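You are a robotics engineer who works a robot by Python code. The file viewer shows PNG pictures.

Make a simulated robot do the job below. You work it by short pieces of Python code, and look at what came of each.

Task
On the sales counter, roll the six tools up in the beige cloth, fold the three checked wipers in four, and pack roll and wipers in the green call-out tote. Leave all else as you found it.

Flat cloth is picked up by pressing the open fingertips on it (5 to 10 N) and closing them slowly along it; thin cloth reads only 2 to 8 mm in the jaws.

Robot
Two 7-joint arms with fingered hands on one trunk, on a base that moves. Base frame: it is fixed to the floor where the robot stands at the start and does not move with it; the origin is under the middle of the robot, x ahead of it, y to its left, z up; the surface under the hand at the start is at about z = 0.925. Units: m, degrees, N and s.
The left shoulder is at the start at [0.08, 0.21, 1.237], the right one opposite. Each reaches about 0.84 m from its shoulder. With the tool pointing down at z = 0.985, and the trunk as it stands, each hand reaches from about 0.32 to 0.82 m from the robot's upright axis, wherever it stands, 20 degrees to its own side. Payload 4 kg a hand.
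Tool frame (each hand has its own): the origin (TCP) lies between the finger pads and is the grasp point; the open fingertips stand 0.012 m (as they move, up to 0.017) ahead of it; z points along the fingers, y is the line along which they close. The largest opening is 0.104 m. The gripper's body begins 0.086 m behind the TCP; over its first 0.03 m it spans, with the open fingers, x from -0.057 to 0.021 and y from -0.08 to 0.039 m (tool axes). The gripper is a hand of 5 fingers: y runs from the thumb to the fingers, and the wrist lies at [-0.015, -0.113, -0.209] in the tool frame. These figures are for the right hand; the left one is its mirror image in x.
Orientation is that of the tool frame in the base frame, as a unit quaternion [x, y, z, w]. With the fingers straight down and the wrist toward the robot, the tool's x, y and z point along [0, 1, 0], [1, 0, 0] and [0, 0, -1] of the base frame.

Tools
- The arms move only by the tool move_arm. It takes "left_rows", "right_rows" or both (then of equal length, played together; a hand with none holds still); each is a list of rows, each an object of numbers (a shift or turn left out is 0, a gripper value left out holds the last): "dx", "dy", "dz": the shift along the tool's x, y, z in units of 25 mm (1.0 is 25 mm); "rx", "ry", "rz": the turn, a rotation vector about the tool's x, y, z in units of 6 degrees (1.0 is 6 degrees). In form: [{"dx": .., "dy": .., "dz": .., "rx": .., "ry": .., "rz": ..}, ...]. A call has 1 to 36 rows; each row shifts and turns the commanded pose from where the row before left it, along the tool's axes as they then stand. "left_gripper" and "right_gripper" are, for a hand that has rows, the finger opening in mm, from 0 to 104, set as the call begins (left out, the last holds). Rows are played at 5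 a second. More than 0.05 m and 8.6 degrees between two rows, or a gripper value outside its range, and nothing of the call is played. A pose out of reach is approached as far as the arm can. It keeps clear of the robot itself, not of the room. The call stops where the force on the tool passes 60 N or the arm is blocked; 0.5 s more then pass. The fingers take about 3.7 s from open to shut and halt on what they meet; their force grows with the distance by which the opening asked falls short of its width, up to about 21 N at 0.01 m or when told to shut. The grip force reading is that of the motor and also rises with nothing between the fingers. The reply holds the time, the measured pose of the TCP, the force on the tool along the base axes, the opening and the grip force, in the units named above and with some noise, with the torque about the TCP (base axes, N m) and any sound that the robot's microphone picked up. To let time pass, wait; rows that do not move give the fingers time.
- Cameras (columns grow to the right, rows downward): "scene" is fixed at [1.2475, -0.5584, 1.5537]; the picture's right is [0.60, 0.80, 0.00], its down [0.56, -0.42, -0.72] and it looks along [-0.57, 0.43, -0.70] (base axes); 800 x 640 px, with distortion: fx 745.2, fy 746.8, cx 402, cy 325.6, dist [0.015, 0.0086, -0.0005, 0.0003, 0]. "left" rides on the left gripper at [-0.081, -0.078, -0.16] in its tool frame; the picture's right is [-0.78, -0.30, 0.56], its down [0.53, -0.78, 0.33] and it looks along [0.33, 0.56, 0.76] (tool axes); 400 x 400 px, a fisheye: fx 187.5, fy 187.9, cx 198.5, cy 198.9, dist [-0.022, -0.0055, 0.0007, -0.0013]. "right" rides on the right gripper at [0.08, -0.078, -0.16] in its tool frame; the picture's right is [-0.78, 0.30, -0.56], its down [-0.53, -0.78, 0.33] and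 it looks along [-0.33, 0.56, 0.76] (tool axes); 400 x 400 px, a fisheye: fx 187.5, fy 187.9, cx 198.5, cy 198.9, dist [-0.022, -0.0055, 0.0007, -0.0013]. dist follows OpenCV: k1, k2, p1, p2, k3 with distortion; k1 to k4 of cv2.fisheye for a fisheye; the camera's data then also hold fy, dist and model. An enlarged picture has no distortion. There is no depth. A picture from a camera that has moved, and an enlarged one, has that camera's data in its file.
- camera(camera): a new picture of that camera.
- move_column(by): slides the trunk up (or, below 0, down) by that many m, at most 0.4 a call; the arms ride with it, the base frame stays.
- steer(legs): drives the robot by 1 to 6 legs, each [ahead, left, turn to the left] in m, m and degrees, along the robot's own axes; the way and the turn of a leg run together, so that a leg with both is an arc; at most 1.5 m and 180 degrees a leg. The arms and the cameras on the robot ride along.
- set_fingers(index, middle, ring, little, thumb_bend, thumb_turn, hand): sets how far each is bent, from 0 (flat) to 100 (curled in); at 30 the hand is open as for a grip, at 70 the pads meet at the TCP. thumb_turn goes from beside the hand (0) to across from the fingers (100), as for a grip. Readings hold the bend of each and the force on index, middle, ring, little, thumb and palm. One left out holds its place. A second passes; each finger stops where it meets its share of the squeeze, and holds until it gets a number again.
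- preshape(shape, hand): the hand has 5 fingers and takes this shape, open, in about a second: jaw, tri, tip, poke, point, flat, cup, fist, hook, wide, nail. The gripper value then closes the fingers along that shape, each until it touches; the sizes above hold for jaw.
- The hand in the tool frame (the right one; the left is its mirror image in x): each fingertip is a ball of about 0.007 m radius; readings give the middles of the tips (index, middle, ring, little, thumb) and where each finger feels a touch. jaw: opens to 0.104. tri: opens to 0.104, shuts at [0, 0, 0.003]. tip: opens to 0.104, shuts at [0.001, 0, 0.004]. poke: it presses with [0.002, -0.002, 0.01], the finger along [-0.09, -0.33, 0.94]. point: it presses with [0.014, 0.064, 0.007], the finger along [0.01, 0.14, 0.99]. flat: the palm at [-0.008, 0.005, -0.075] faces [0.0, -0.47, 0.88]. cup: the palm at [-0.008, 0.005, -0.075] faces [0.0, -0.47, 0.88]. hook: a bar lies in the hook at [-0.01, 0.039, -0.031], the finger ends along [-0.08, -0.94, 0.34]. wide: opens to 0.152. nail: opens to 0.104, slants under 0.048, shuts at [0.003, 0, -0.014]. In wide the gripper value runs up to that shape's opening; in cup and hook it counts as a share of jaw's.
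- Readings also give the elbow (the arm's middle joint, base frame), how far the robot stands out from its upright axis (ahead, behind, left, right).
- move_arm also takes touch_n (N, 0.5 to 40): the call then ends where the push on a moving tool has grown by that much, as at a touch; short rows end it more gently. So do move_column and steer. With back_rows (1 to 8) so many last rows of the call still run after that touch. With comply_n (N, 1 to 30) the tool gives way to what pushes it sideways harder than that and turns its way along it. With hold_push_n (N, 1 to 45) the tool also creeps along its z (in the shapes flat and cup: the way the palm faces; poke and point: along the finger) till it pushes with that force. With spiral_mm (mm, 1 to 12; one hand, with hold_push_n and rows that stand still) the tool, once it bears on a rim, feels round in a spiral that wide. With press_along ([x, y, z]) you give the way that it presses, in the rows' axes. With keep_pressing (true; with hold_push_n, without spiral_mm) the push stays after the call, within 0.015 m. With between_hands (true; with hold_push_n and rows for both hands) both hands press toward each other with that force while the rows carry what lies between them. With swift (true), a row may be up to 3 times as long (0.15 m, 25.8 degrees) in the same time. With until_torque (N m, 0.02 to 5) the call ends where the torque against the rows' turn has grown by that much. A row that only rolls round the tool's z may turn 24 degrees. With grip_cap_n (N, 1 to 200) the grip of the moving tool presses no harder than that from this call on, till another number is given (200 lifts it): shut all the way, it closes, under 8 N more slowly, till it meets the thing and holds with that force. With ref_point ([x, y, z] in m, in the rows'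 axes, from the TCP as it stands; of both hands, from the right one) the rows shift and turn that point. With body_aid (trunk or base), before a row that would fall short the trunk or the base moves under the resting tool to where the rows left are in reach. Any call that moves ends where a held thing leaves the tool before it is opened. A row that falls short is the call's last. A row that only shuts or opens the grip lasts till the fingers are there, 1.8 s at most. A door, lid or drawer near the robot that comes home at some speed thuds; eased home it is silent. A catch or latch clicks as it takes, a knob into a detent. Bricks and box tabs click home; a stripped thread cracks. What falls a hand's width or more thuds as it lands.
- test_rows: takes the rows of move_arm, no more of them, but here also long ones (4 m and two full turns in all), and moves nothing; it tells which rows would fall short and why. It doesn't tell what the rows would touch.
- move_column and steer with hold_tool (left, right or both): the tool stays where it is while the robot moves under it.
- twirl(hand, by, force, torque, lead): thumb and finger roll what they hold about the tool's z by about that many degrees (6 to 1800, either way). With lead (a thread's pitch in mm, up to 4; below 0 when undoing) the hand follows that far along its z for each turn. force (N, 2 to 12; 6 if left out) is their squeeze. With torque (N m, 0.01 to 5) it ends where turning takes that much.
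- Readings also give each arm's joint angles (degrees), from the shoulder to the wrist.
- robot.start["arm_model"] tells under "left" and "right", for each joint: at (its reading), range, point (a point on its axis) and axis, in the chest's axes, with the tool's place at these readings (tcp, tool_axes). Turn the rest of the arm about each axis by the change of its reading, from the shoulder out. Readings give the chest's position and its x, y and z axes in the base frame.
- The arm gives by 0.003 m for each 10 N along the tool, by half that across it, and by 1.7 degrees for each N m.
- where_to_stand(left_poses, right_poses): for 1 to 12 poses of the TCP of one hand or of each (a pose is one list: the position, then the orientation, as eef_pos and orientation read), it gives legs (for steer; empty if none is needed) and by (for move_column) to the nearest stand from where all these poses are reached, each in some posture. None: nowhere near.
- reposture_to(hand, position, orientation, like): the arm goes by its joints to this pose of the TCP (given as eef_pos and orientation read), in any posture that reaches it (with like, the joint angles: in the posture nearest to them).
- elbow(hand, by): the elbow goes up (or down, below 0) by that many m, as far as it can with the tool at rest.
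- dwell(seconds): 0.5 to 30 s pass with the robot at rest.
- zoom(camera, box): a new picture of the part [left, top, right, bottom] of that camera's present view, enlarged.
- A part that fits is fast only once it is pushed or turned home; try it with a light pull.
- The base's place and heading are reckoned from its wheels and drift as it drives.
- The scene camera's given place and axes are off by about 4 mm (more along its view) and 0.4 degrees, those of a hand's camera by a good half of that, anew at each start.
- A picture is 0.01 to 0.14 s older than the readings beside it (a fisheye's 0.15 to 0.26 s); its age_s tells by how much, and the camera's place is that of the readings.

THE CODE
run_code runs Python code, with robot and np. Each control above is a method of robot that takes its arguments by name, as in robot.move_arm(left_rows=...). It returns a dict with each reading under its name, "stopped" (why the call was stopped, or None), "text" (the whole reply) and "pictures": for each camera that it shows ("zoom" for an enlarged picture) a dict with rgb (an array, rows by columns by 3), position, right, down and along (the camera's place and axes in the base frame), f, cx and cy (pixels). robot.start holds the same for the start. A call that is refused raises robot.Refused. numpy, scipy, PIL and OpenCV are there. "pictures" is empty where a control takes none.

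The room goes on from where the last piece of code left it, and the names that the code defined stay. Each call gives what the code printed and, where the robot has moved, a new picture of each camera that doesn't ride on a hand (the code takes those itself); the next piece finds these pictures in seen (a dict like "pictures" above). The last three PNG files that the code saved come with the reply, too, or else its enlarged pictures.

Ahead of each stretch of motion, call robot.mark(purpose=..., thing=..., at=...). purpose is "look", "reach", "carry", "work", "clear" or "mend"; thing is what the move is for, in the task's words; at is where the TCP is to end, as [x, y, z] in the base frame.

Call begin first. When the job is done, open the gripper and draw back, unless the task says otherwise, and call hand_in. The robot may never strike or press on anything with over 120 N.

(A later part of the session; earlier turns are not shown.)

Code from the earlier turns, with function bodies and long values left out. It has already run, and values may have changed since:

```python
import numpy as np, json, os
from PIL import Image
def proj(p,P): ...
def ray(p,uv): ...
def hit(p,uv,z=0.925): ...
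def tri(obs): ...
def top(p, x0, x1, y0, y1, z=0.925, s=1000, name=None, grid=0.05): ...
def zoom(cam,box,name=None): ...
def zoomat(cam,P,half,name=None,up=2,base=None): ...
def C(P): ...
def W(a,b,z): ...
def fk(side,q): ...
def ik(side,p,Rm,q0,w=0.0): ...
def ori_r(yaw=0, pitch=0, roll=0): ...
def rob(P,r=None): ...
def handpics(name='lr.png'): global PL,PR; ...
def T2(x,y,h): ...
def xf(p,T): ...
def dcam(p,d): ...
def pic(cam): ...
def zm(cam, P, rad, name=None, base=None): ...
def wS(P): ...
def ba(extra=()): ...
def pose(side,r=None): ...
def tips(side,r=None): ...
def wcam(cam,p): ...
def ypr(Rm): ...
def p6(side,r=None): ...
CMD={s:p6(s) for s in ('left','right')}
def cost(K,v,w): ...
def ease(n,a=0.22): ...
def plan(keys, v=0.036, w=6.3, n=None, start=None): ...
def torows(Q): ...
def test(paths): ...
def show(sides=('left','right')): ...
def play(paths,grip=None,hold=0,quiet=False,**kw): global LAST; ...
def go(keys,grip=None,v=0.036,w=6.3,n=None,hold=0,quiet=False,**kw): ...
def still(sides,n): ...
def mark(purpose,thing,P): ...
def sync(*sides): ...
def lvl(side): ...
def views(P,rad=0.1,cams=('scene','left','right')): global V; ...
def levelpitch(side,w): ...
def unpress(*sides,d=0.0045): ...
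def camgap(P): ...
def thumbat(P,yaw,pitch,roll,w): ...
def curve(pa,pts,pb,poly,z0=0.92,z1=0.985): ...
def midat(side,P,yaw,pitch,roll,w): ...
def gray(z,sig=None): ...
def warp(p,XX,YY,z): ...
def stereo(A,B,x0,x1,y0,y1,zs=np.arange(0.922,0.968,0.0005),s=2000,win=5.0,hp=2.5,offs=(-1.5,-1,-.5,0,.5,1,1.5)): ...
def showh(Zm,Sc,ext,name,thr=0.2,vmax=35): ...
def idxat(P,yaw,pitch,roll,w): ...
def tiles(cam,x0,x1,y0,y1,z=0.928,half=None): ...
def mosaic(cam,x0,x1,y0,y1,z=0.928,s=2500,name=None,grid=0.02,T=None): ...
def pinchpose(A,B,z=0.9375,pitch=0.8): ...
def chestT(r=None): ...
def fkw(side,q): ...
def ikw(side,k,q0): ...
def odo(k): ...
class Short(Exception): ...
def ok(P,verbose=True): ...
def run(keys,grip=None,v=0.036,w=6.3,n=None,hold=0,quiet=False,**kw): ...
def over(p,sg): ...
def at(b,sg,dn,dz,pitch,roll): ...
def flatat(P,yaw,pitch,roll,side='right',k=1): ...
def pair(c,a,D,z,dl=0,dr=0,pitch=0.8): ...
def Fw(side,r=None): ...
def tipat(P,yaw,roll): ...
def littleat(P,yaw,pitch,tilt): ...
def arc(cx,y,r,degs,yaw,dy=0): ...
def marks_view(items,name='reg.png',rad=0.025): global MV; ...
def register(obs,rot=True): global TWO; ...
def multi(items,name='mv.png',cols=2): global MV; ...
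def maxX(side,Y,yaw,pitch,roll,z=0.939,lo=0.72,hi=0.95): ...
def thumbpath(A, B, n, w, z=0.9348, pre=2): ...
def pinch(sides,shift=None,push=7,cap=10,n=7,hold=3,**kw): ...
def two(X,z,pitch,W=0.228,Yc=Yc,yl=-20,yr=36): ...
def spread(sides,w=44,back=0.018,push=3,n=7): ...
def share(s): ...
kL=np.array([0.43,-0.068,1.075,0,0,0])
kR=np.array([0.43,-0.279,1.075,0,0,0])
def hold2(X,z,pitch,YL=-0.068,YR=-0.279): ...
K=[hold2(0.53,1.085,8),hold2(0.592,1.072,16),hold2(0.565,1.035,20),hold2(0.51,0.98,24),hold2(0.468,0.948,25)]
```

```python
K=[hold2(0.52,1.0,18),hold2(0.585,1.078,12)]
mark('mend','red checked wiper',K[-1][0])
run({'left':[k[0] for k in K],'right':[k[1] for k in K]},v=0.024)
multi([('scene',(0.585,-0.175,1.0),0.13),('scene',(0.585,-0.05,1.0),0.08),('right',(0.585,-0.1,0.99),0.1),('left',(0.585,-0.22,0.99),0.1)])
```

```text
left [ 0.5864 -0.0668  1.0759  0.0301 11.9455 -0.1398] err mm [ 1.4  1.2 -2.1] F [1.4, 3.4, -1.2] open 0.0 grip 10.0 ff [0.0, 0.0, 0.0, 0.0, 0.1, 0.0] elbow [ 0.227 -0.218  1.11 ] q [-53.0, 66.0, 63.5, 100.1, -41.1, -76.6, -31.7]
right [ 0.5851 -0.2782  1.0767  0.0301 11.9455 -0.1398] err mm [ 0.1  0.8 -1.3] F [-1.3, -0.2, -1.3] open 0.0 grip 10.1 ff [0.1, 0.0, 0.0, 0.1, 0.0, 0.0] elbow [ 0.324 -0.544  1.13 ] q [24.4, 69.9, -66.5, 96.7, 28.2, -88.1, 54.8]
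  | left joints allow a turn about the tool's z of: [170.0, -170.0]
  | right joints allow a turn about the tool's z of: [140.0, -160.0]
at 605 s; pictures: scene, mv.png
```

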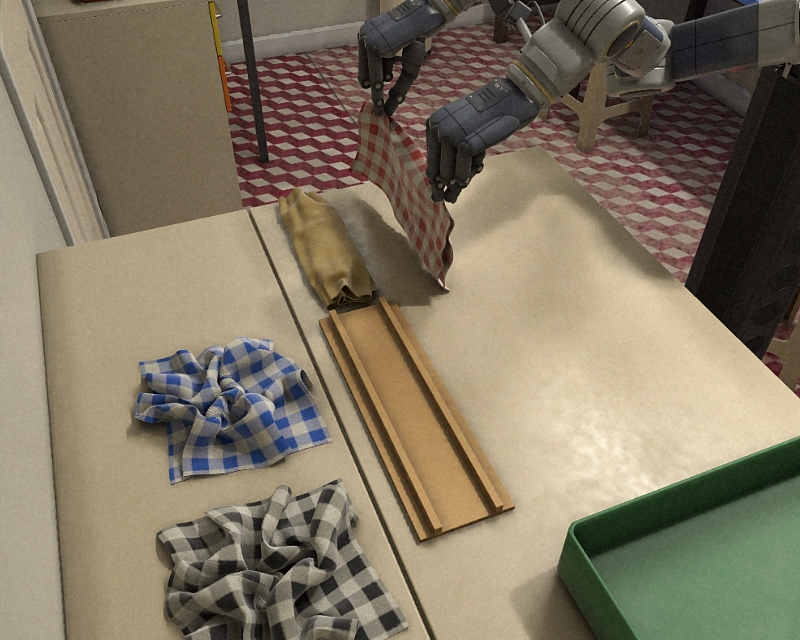

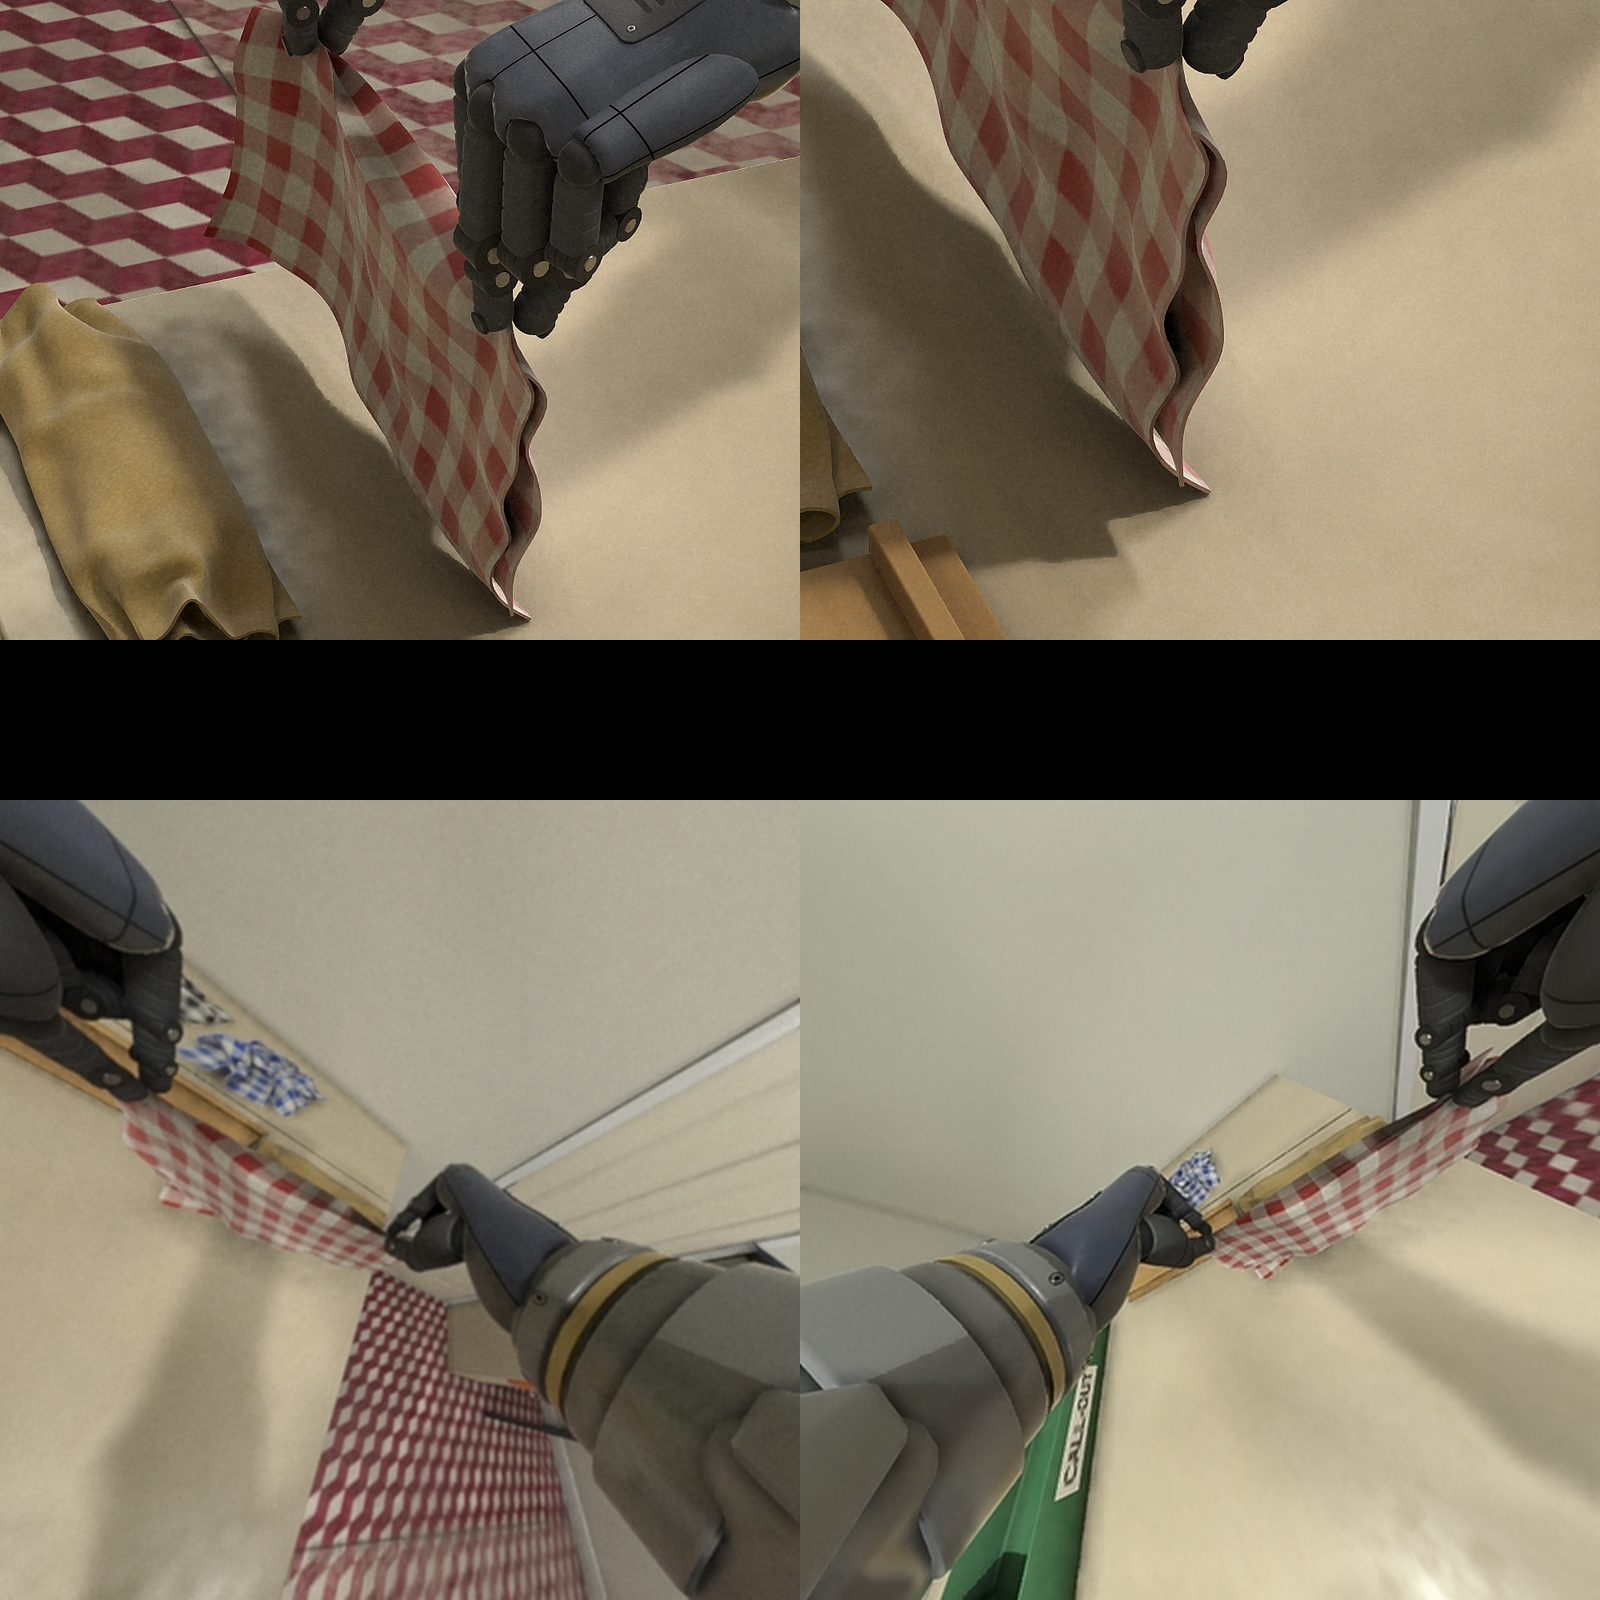

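```python
K=[hold2(0.603,1.102,14)]
run({'left':[k[0] for k in K],'right':[k[1] for k in K]},v=0.015,hold=1,quiet=True)
multi([('scene',(0.60,-0.175,1.02),0.13),('scene',(0.60,-0.05,1.01),0.08)])
```

```text
at 607 s; pictures: scene, mv.png
```

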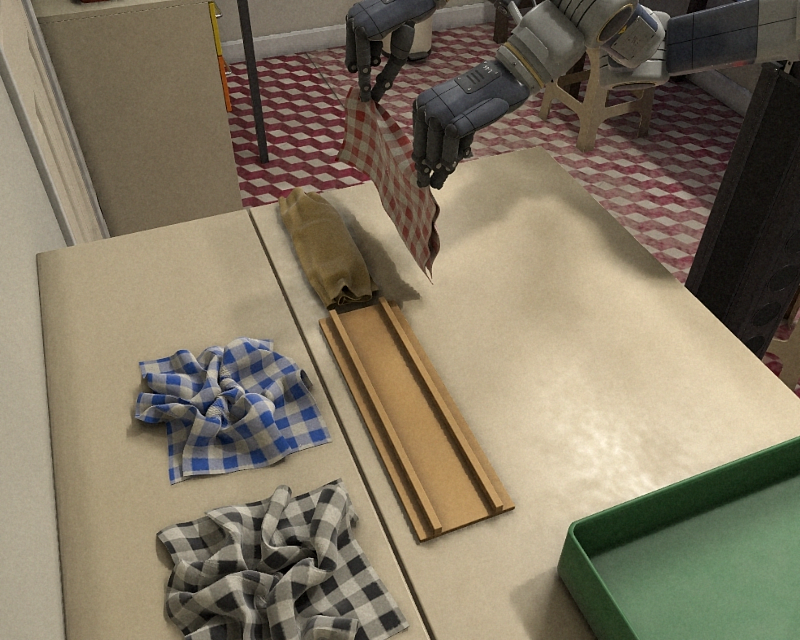

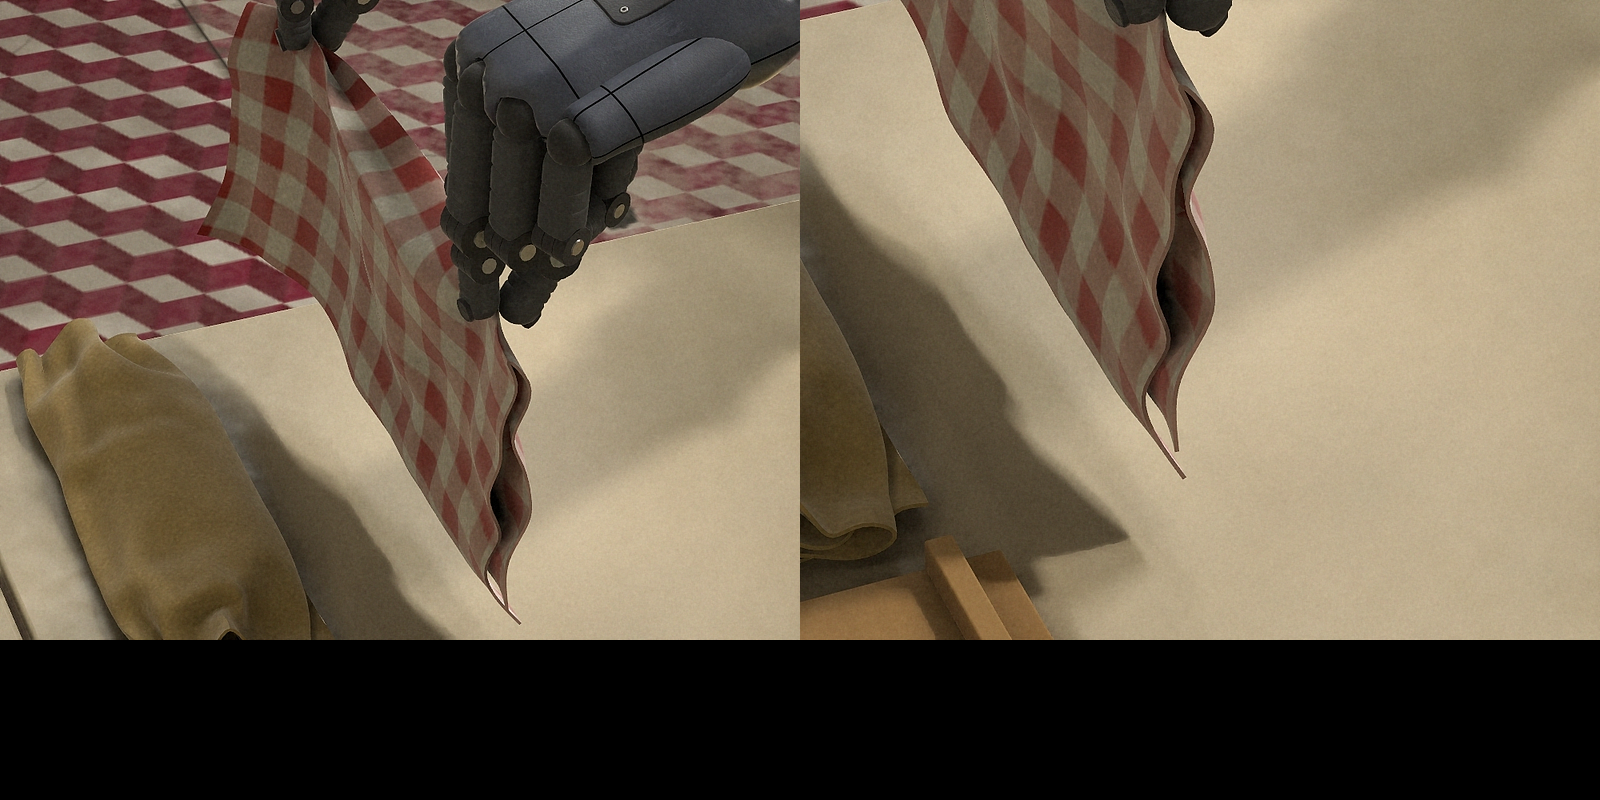

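```python
for uv in ((384,478),(376,451)): print([np.round(hit(MV[1],uv,z),4) for z in (0.94,0.95,0.96,0.97)])
print([np.round(hit(MV[0],(200,234),z),4) for z in (0.96,0.97,0.98,0.99)])
M0=list(MV)
multi([('right',(0.61,-0.07,0.97),0.06),('left',(0.61,-0.09,0.97),0.07),('left',(0.61,-0.29,0.98),0.07),('right',(0.61,-0.27,0.98),0.07)])
```

```text
[array([ 0.5933, -0.0691,  0.94  ]), array([ 0.5982, -0.0586,  0.95  ]), array([ 0.6031, -0.048 ,  0.96  ]), array([ 0.6079, -0.0374,  0.97  ])]
[array([ 0.591 , -0.0802,  0.94  ]), array([ 0.5959, -0.0695,  0.95  ]), array([ 0.6008, -0.0587,  0.96  ]), array([ 0.6057, -0.048 ,  0.97  ])]
[array([ 0.6288, -0.3598,  0.96  ]), array([ 0.6332, -0.344 ,  0.97  ]), array([ 0.6376, -0.3282,  0.98  ]), array([ 0.6421, -0.3123,  0.99  ])]
at 607 s; pictures: mv.png
```

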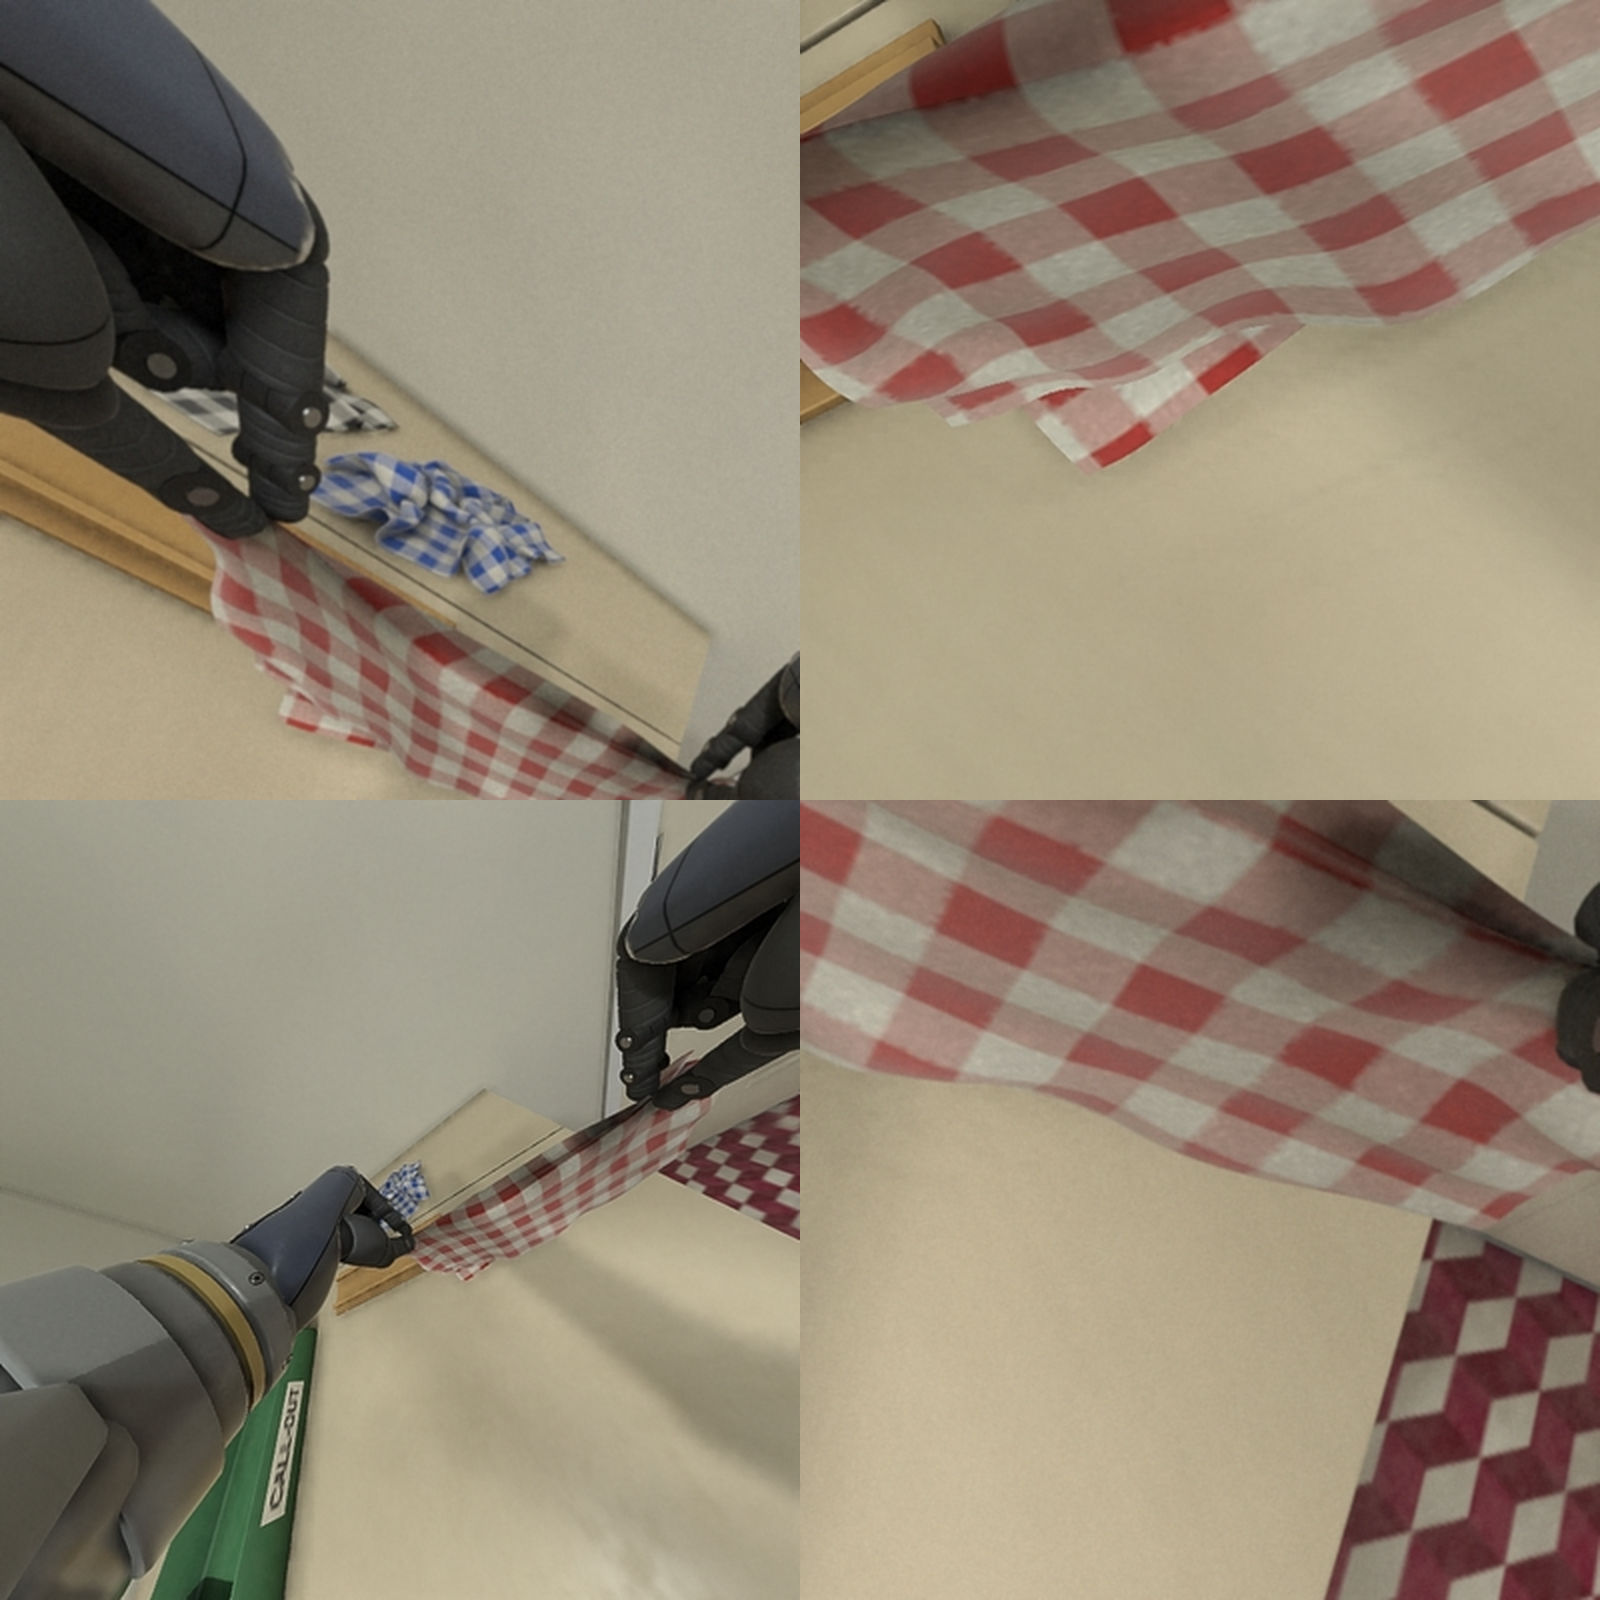

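```python
YL,YR=-0.035,-0.246
K=[hold2(0.655,1.116,16,-0.045,-0.256),hold2(0.692,1.105,18,YL,YR),hold2(0.686,1.084,18,YL,YR),hold2(0.64,1.07,18,YL,YR),hold2(0.58,1.033,18,YL,YR),hold2(0.52,0.985,17,YL,YR),hold2(0.468,0.947,16,YL,YR)]
mark('mend','red checked wiper',K[-1][0])
run({'left':[k[0] for k in K],'right':[k[1] for k in K]},v=0.018)
multi([('scene',(0.53,-0.14,0.94),0.14),('scene',(0.54,-0.02,0.94),0.08)])
```

```text
left [ 0.4689 -0.0344  0.9458  0.1151 15.8126 -0.3341] err mm [ 0.9  0.6 -1.2] F [0.5, -0.2, 0.0] open 0.0 grip 10.0 ff [0.1, 0.0, 0.0, 0.1, 0.0, 0.0] elbow [ 0.071 -0.176  1.005] q [-86.3, 37.4, 101.0, 122.1, -10.7, -63.8, -33.9]
right [ 0.4682 -0.2453  0.9448 -0.1569 16.1469 -0.1352] err mm [ 0.2  0.7 -2.2] F [0.2, -1.2, 0.6] open 0.0 grip 10.7 ff [0.1, 0.0, 0.1, 0.1, 0.0, 0.1] elbow [ 0.257 -0.548  1.041] q [32.3, 47.8, -95.3, 113.5, -2.8, -88.3, 73.7]
  | left joints allow a turn about the tool's z of: [80.0, -50.0]
  | right joints allow a turn about the tool's z of: [40.0, -70.0]
at 613 s; pictures: scene, mv.png
```

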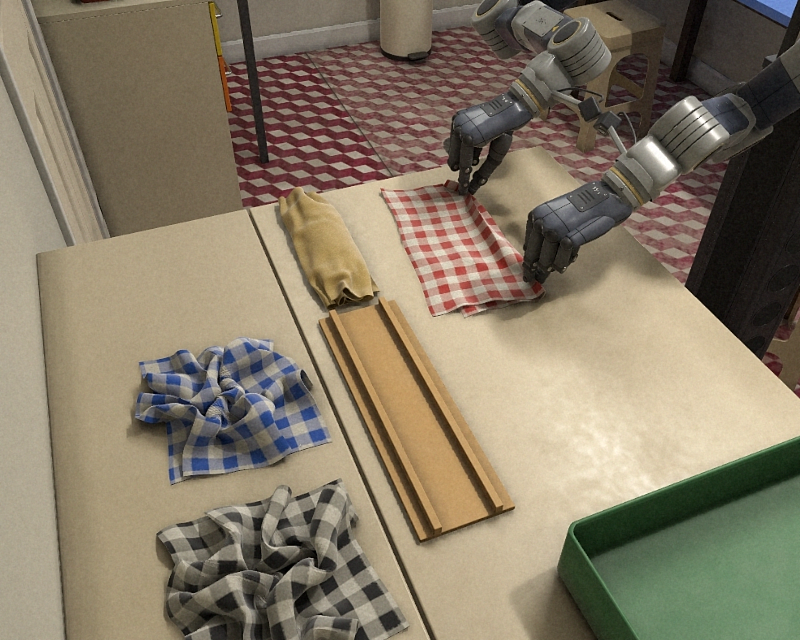

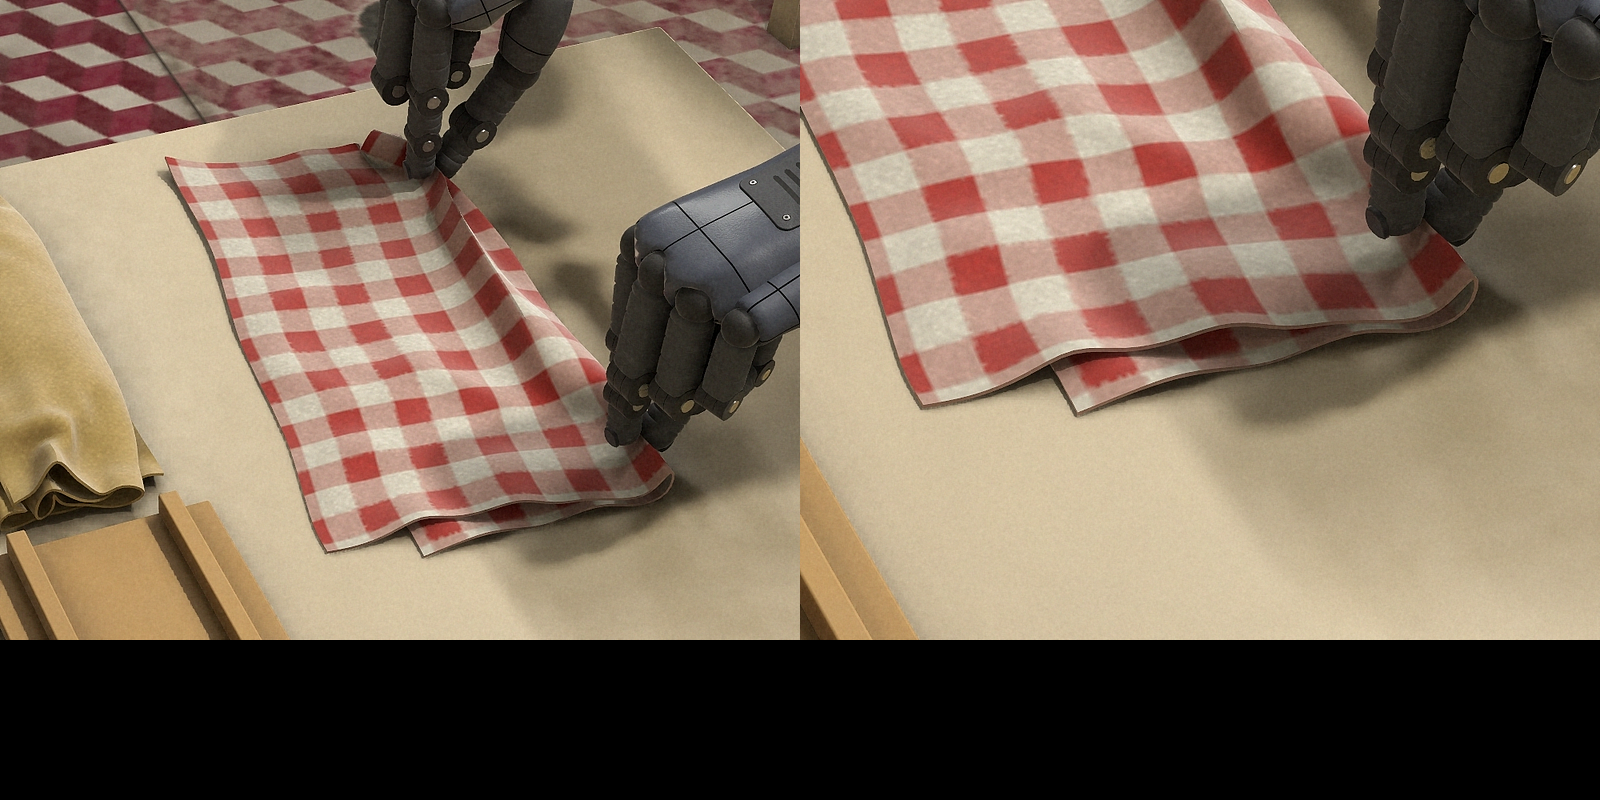

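```python
m=mosaic('scene',0.42,0.68,-0.32,0.04,z=0.928,s=3400,name='a.png',grid=0.02)
print(hit(MV[1],(122,405),0.927),hit(MV[1],(278,413),0.927),hit(MV[1],(675,290),0.937))
multi([('left',(0.55,-0.08,0.93),0.1),('right',(0.55,-0.24,0.93),0.1)])
```

```text
[ 0.6115 -0.0283  0.927 ] [ 0.5765 -0.0118  0.927 ] [ 0.4685 -0.0077  0.937 ]
at 613 s; pictures: a.png, mv.png
```

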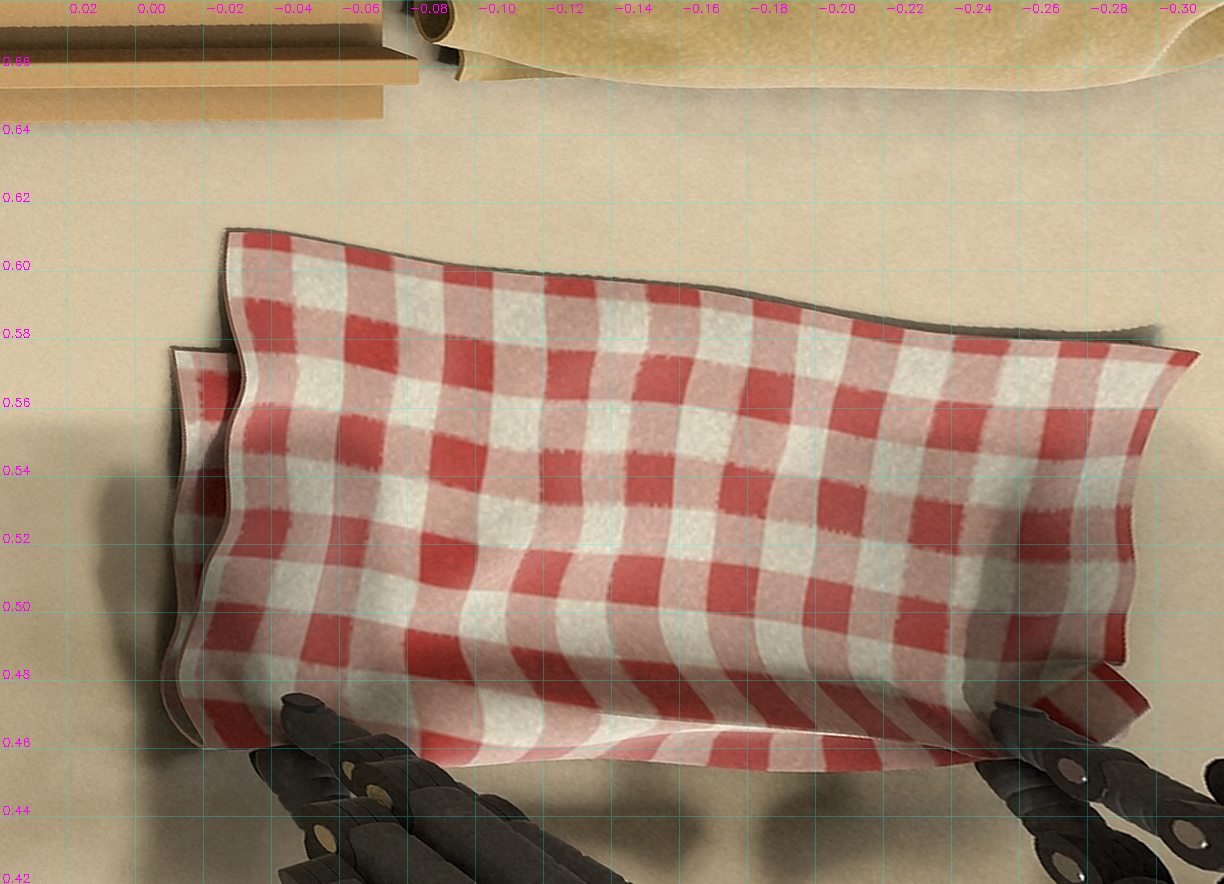

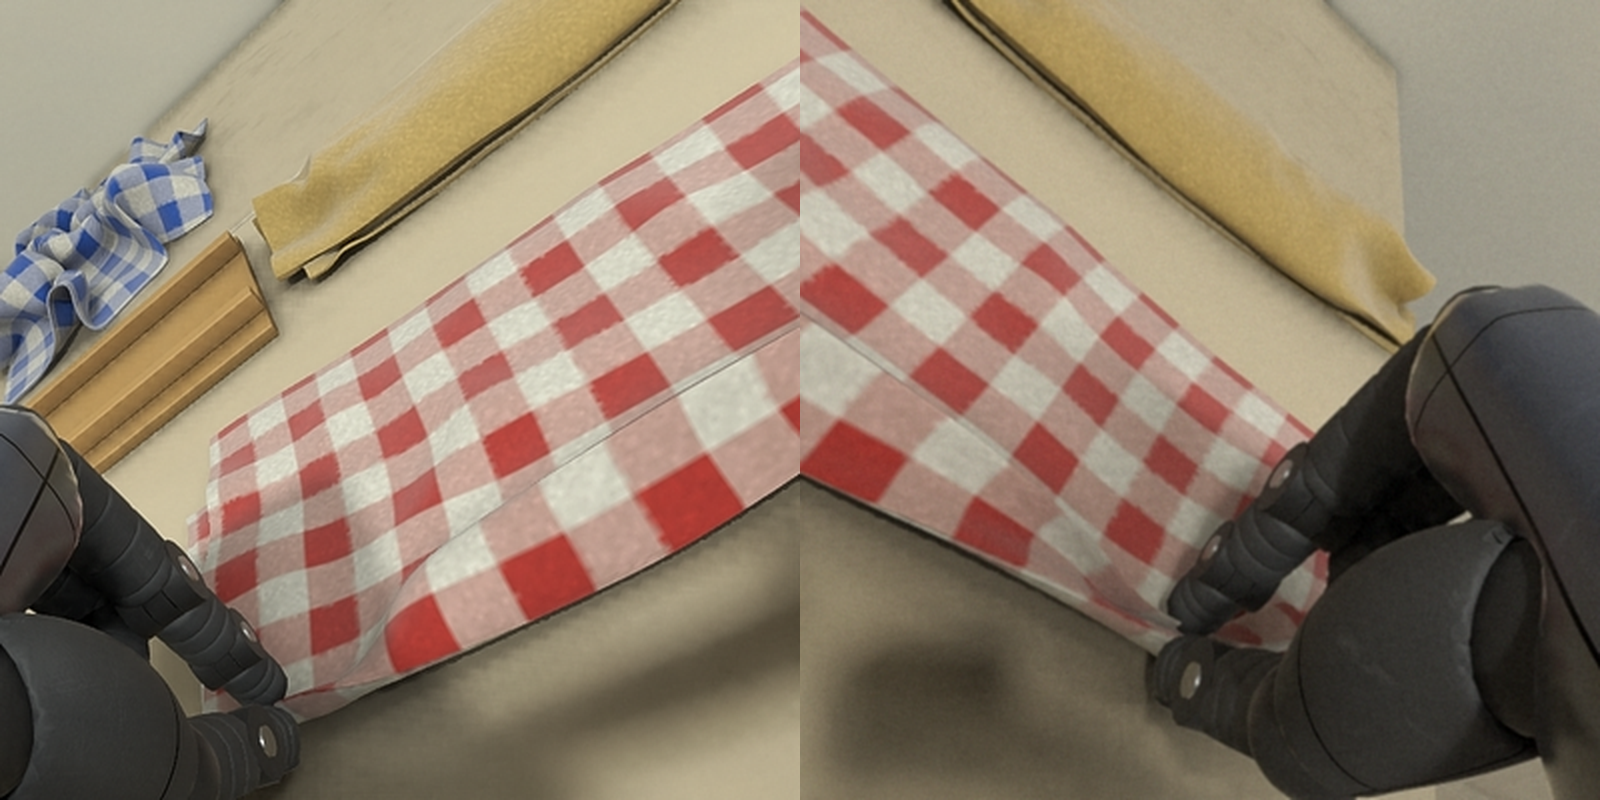

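```python
a=CMD['left'].copy()
k=np.array([0.582,-0.026,0.968,-30,0,0])
mark('mend','red checked wiper',k)
play({'left':np.array([a,a,a+[0,0,0.002,0,0,0],a+[0,0,0.008,0,-1,0]])},grip={'left':30},quiet=True)
run({'left':[a+[0.02,0.002,0.035,-6,-5,0],k]},grip={'left':30})
m=mosaic('scene',0.43,0.65,-0.12,0.03,z=0.927,s=4000,grid=0.01); b=mosaic('left',0.43,0.65,-0.12,0.03,z=0.927,s=4000,grid=0.01)
Image.fromarray(np.hstack([m,b])).save('a.png')
multi([('left',(0.57,-0.025,0.93),0.05),('scene',(0.57,-0.025,0.93),0.05),('right',(0.55,-0.03,0.93),0.06)])
```

```text
left [  0.5829  -0.0251   0.9658 -30.0181   0.0441  -0.1058] err mm [ 0.9  0.9 -2.2] F [-0.7, 0.2, 0.5] open 0.0286 grip 0.0 ff [0.0, 0.0, 0.0, 0.0, 0.0, 0.0] elbow [ 0.276 -0.136  1.067] q [-32.2, 56.3, 62.9, 84.7, -17.6, -92.3, -60.8]
  | left joints allow a turn about the tool's z of: [100.0, -70.0]
at 616 s; pictures: scene, a.png, mv.png
```

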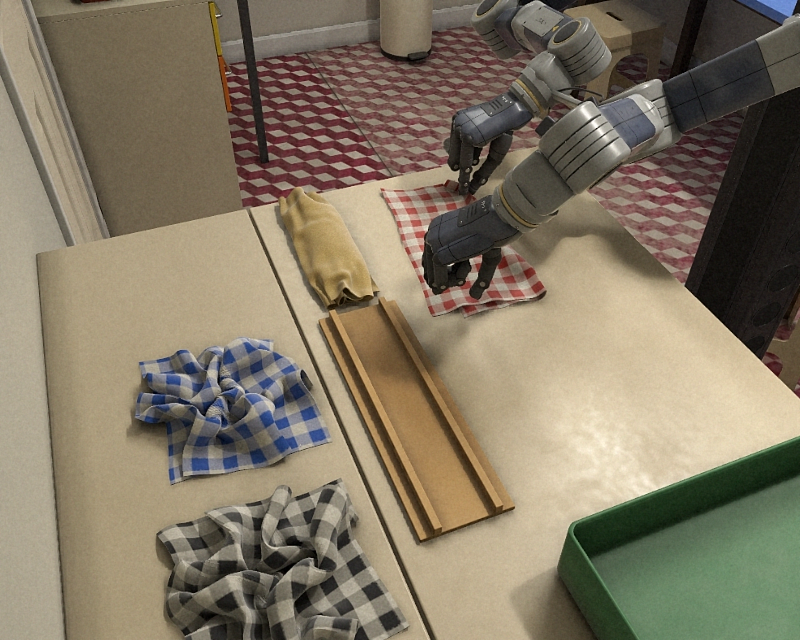

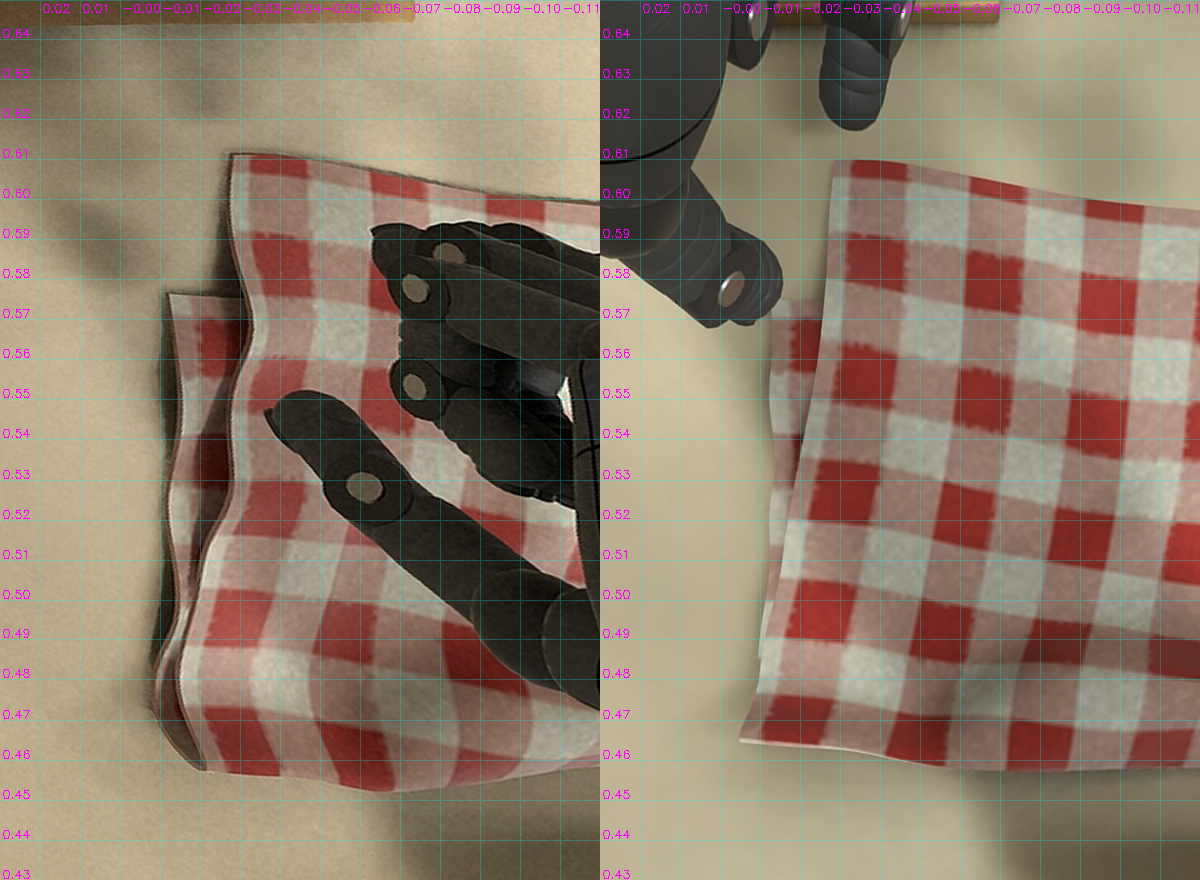

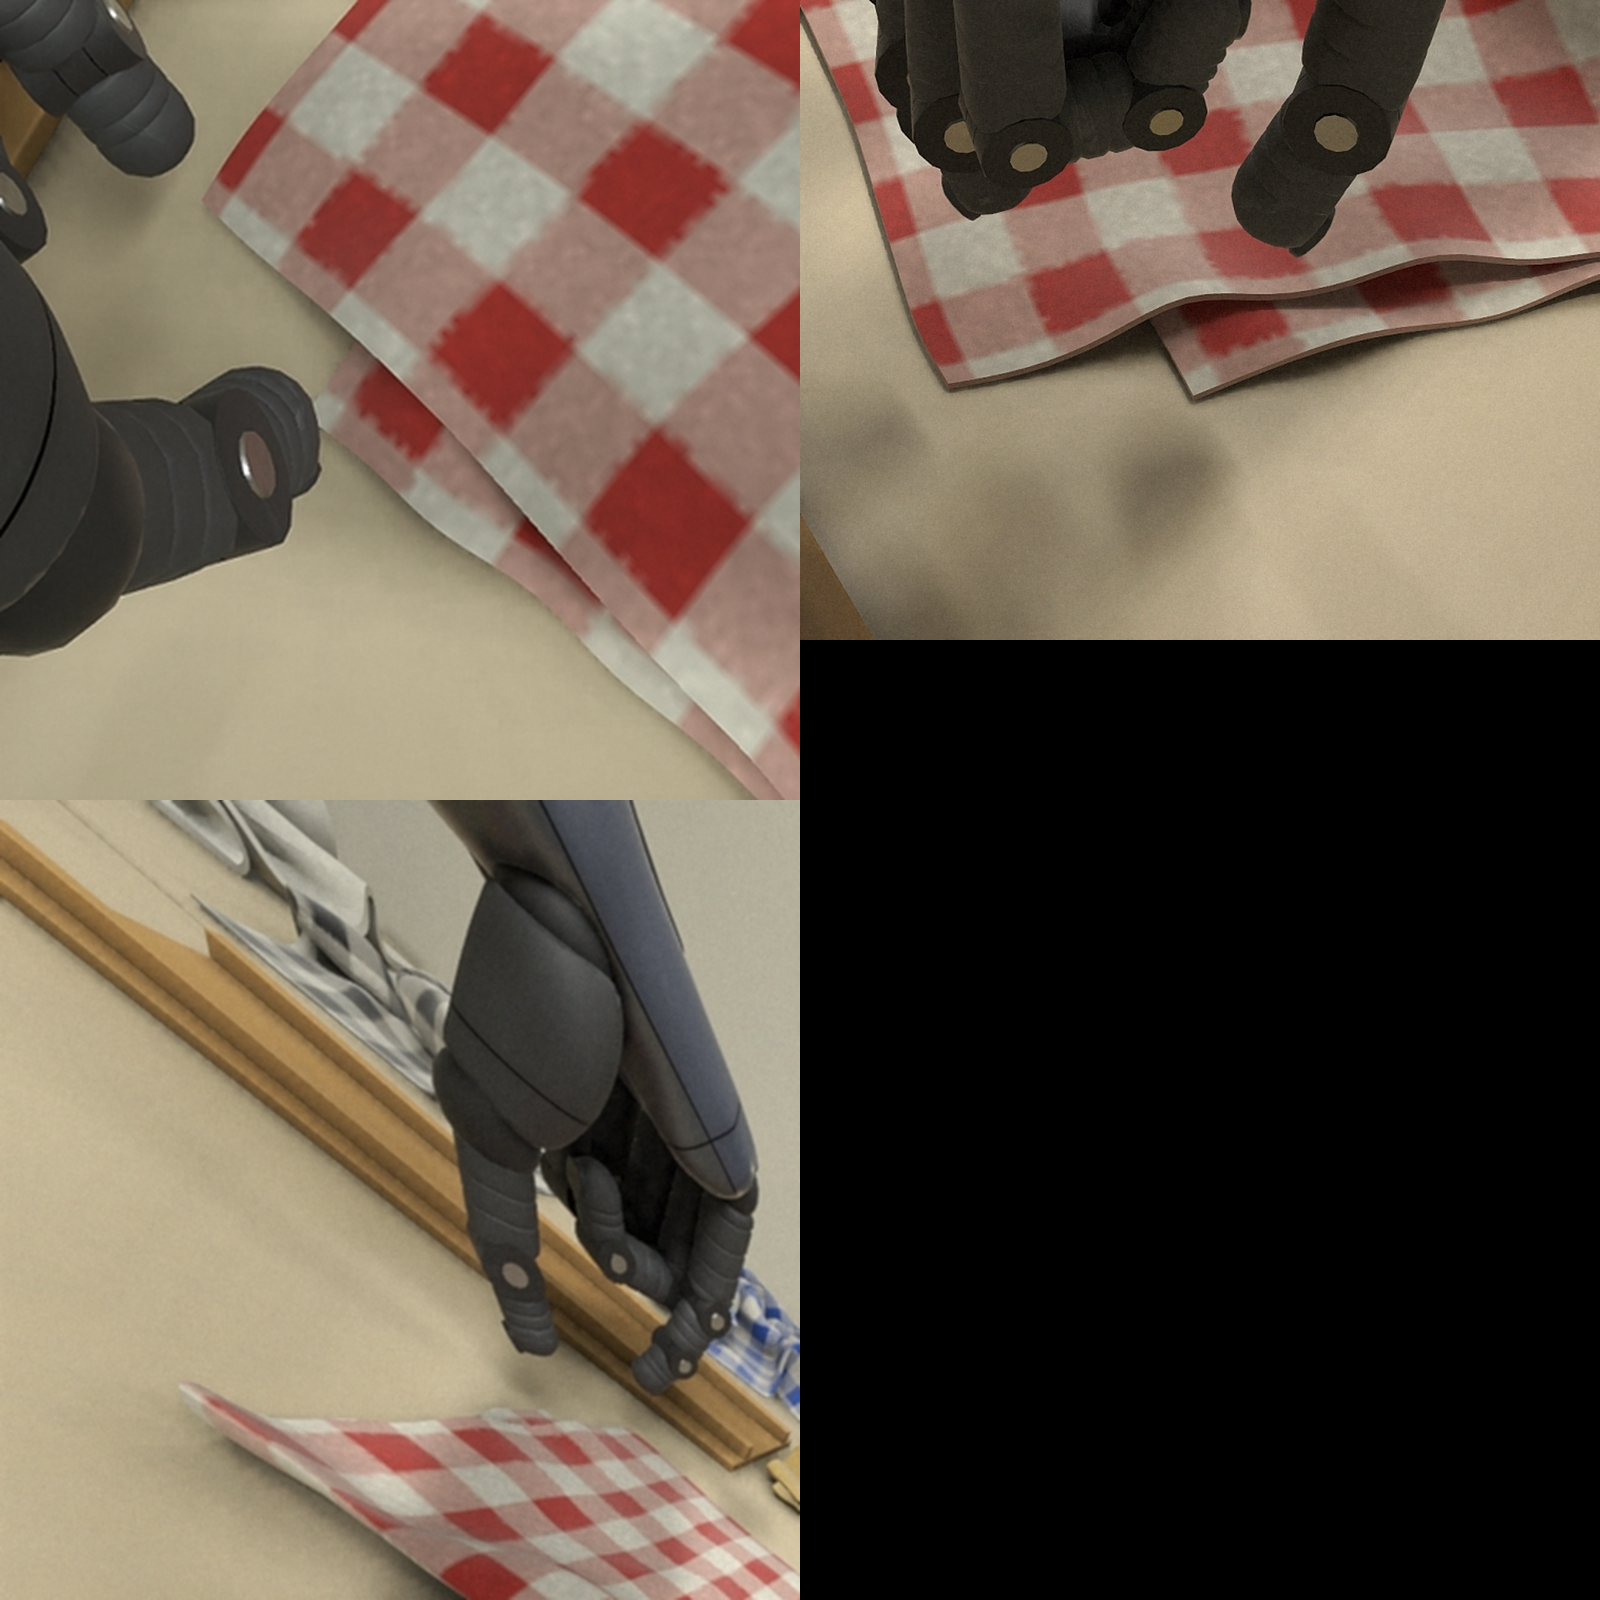

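```python
I=np.array([0.596,-0.068]); T0=np.array([0.568,-0.0187])
d=I-T0; yaw0=np.degrees(np.arctan2(d[1],d[0])); w0=np.linalg.norm(d)*1000-14.5; print(yaw0,w0)
k=idxat([*I,0.9365],yaw0,0.2,0,w0)
mark('mend','red checked wiper',k)
run({'left':[k+[0,0.002,0.012,0,0,0],k]},grip={'left':round(w0)},n=7,quiet=True)
play(still(['left'],3),hold_push_n=6)
share('left')
multi([('left',(0.58,-0.04,0.93),0.05),('scene',(0.57,-0.025,0.93),0.05)])
```

```text
-60.40553388018584 42.19647255341378
left [  0.5835  -0.0431   0.9378 -60.3516   0.4215  -0.5432] err mm [ 1.3  0.5 -2.6] F [-0.5, 3.1, 5.3] open 0.0431 grip 0.0 ff [0.1, 0.0, 0.1, 0.0, 0.0, 0.1] elbow [ 0.301 -0.102  1.071] q [-22.6, 57.4, 59.1, 69.0, -9.4, -101.6, -84.2]
  | left joints allow a turn about the tool's z of: [70.0, -110.0]
left load at tool y -0.0167 F [-3.2 -0.3 -5.3] tip z 0.9337 0.9362 xy [ 0.5972 -0.0679] [ 0.569  -0.0166]
at 619 s; pictures: scene, mv.png
```

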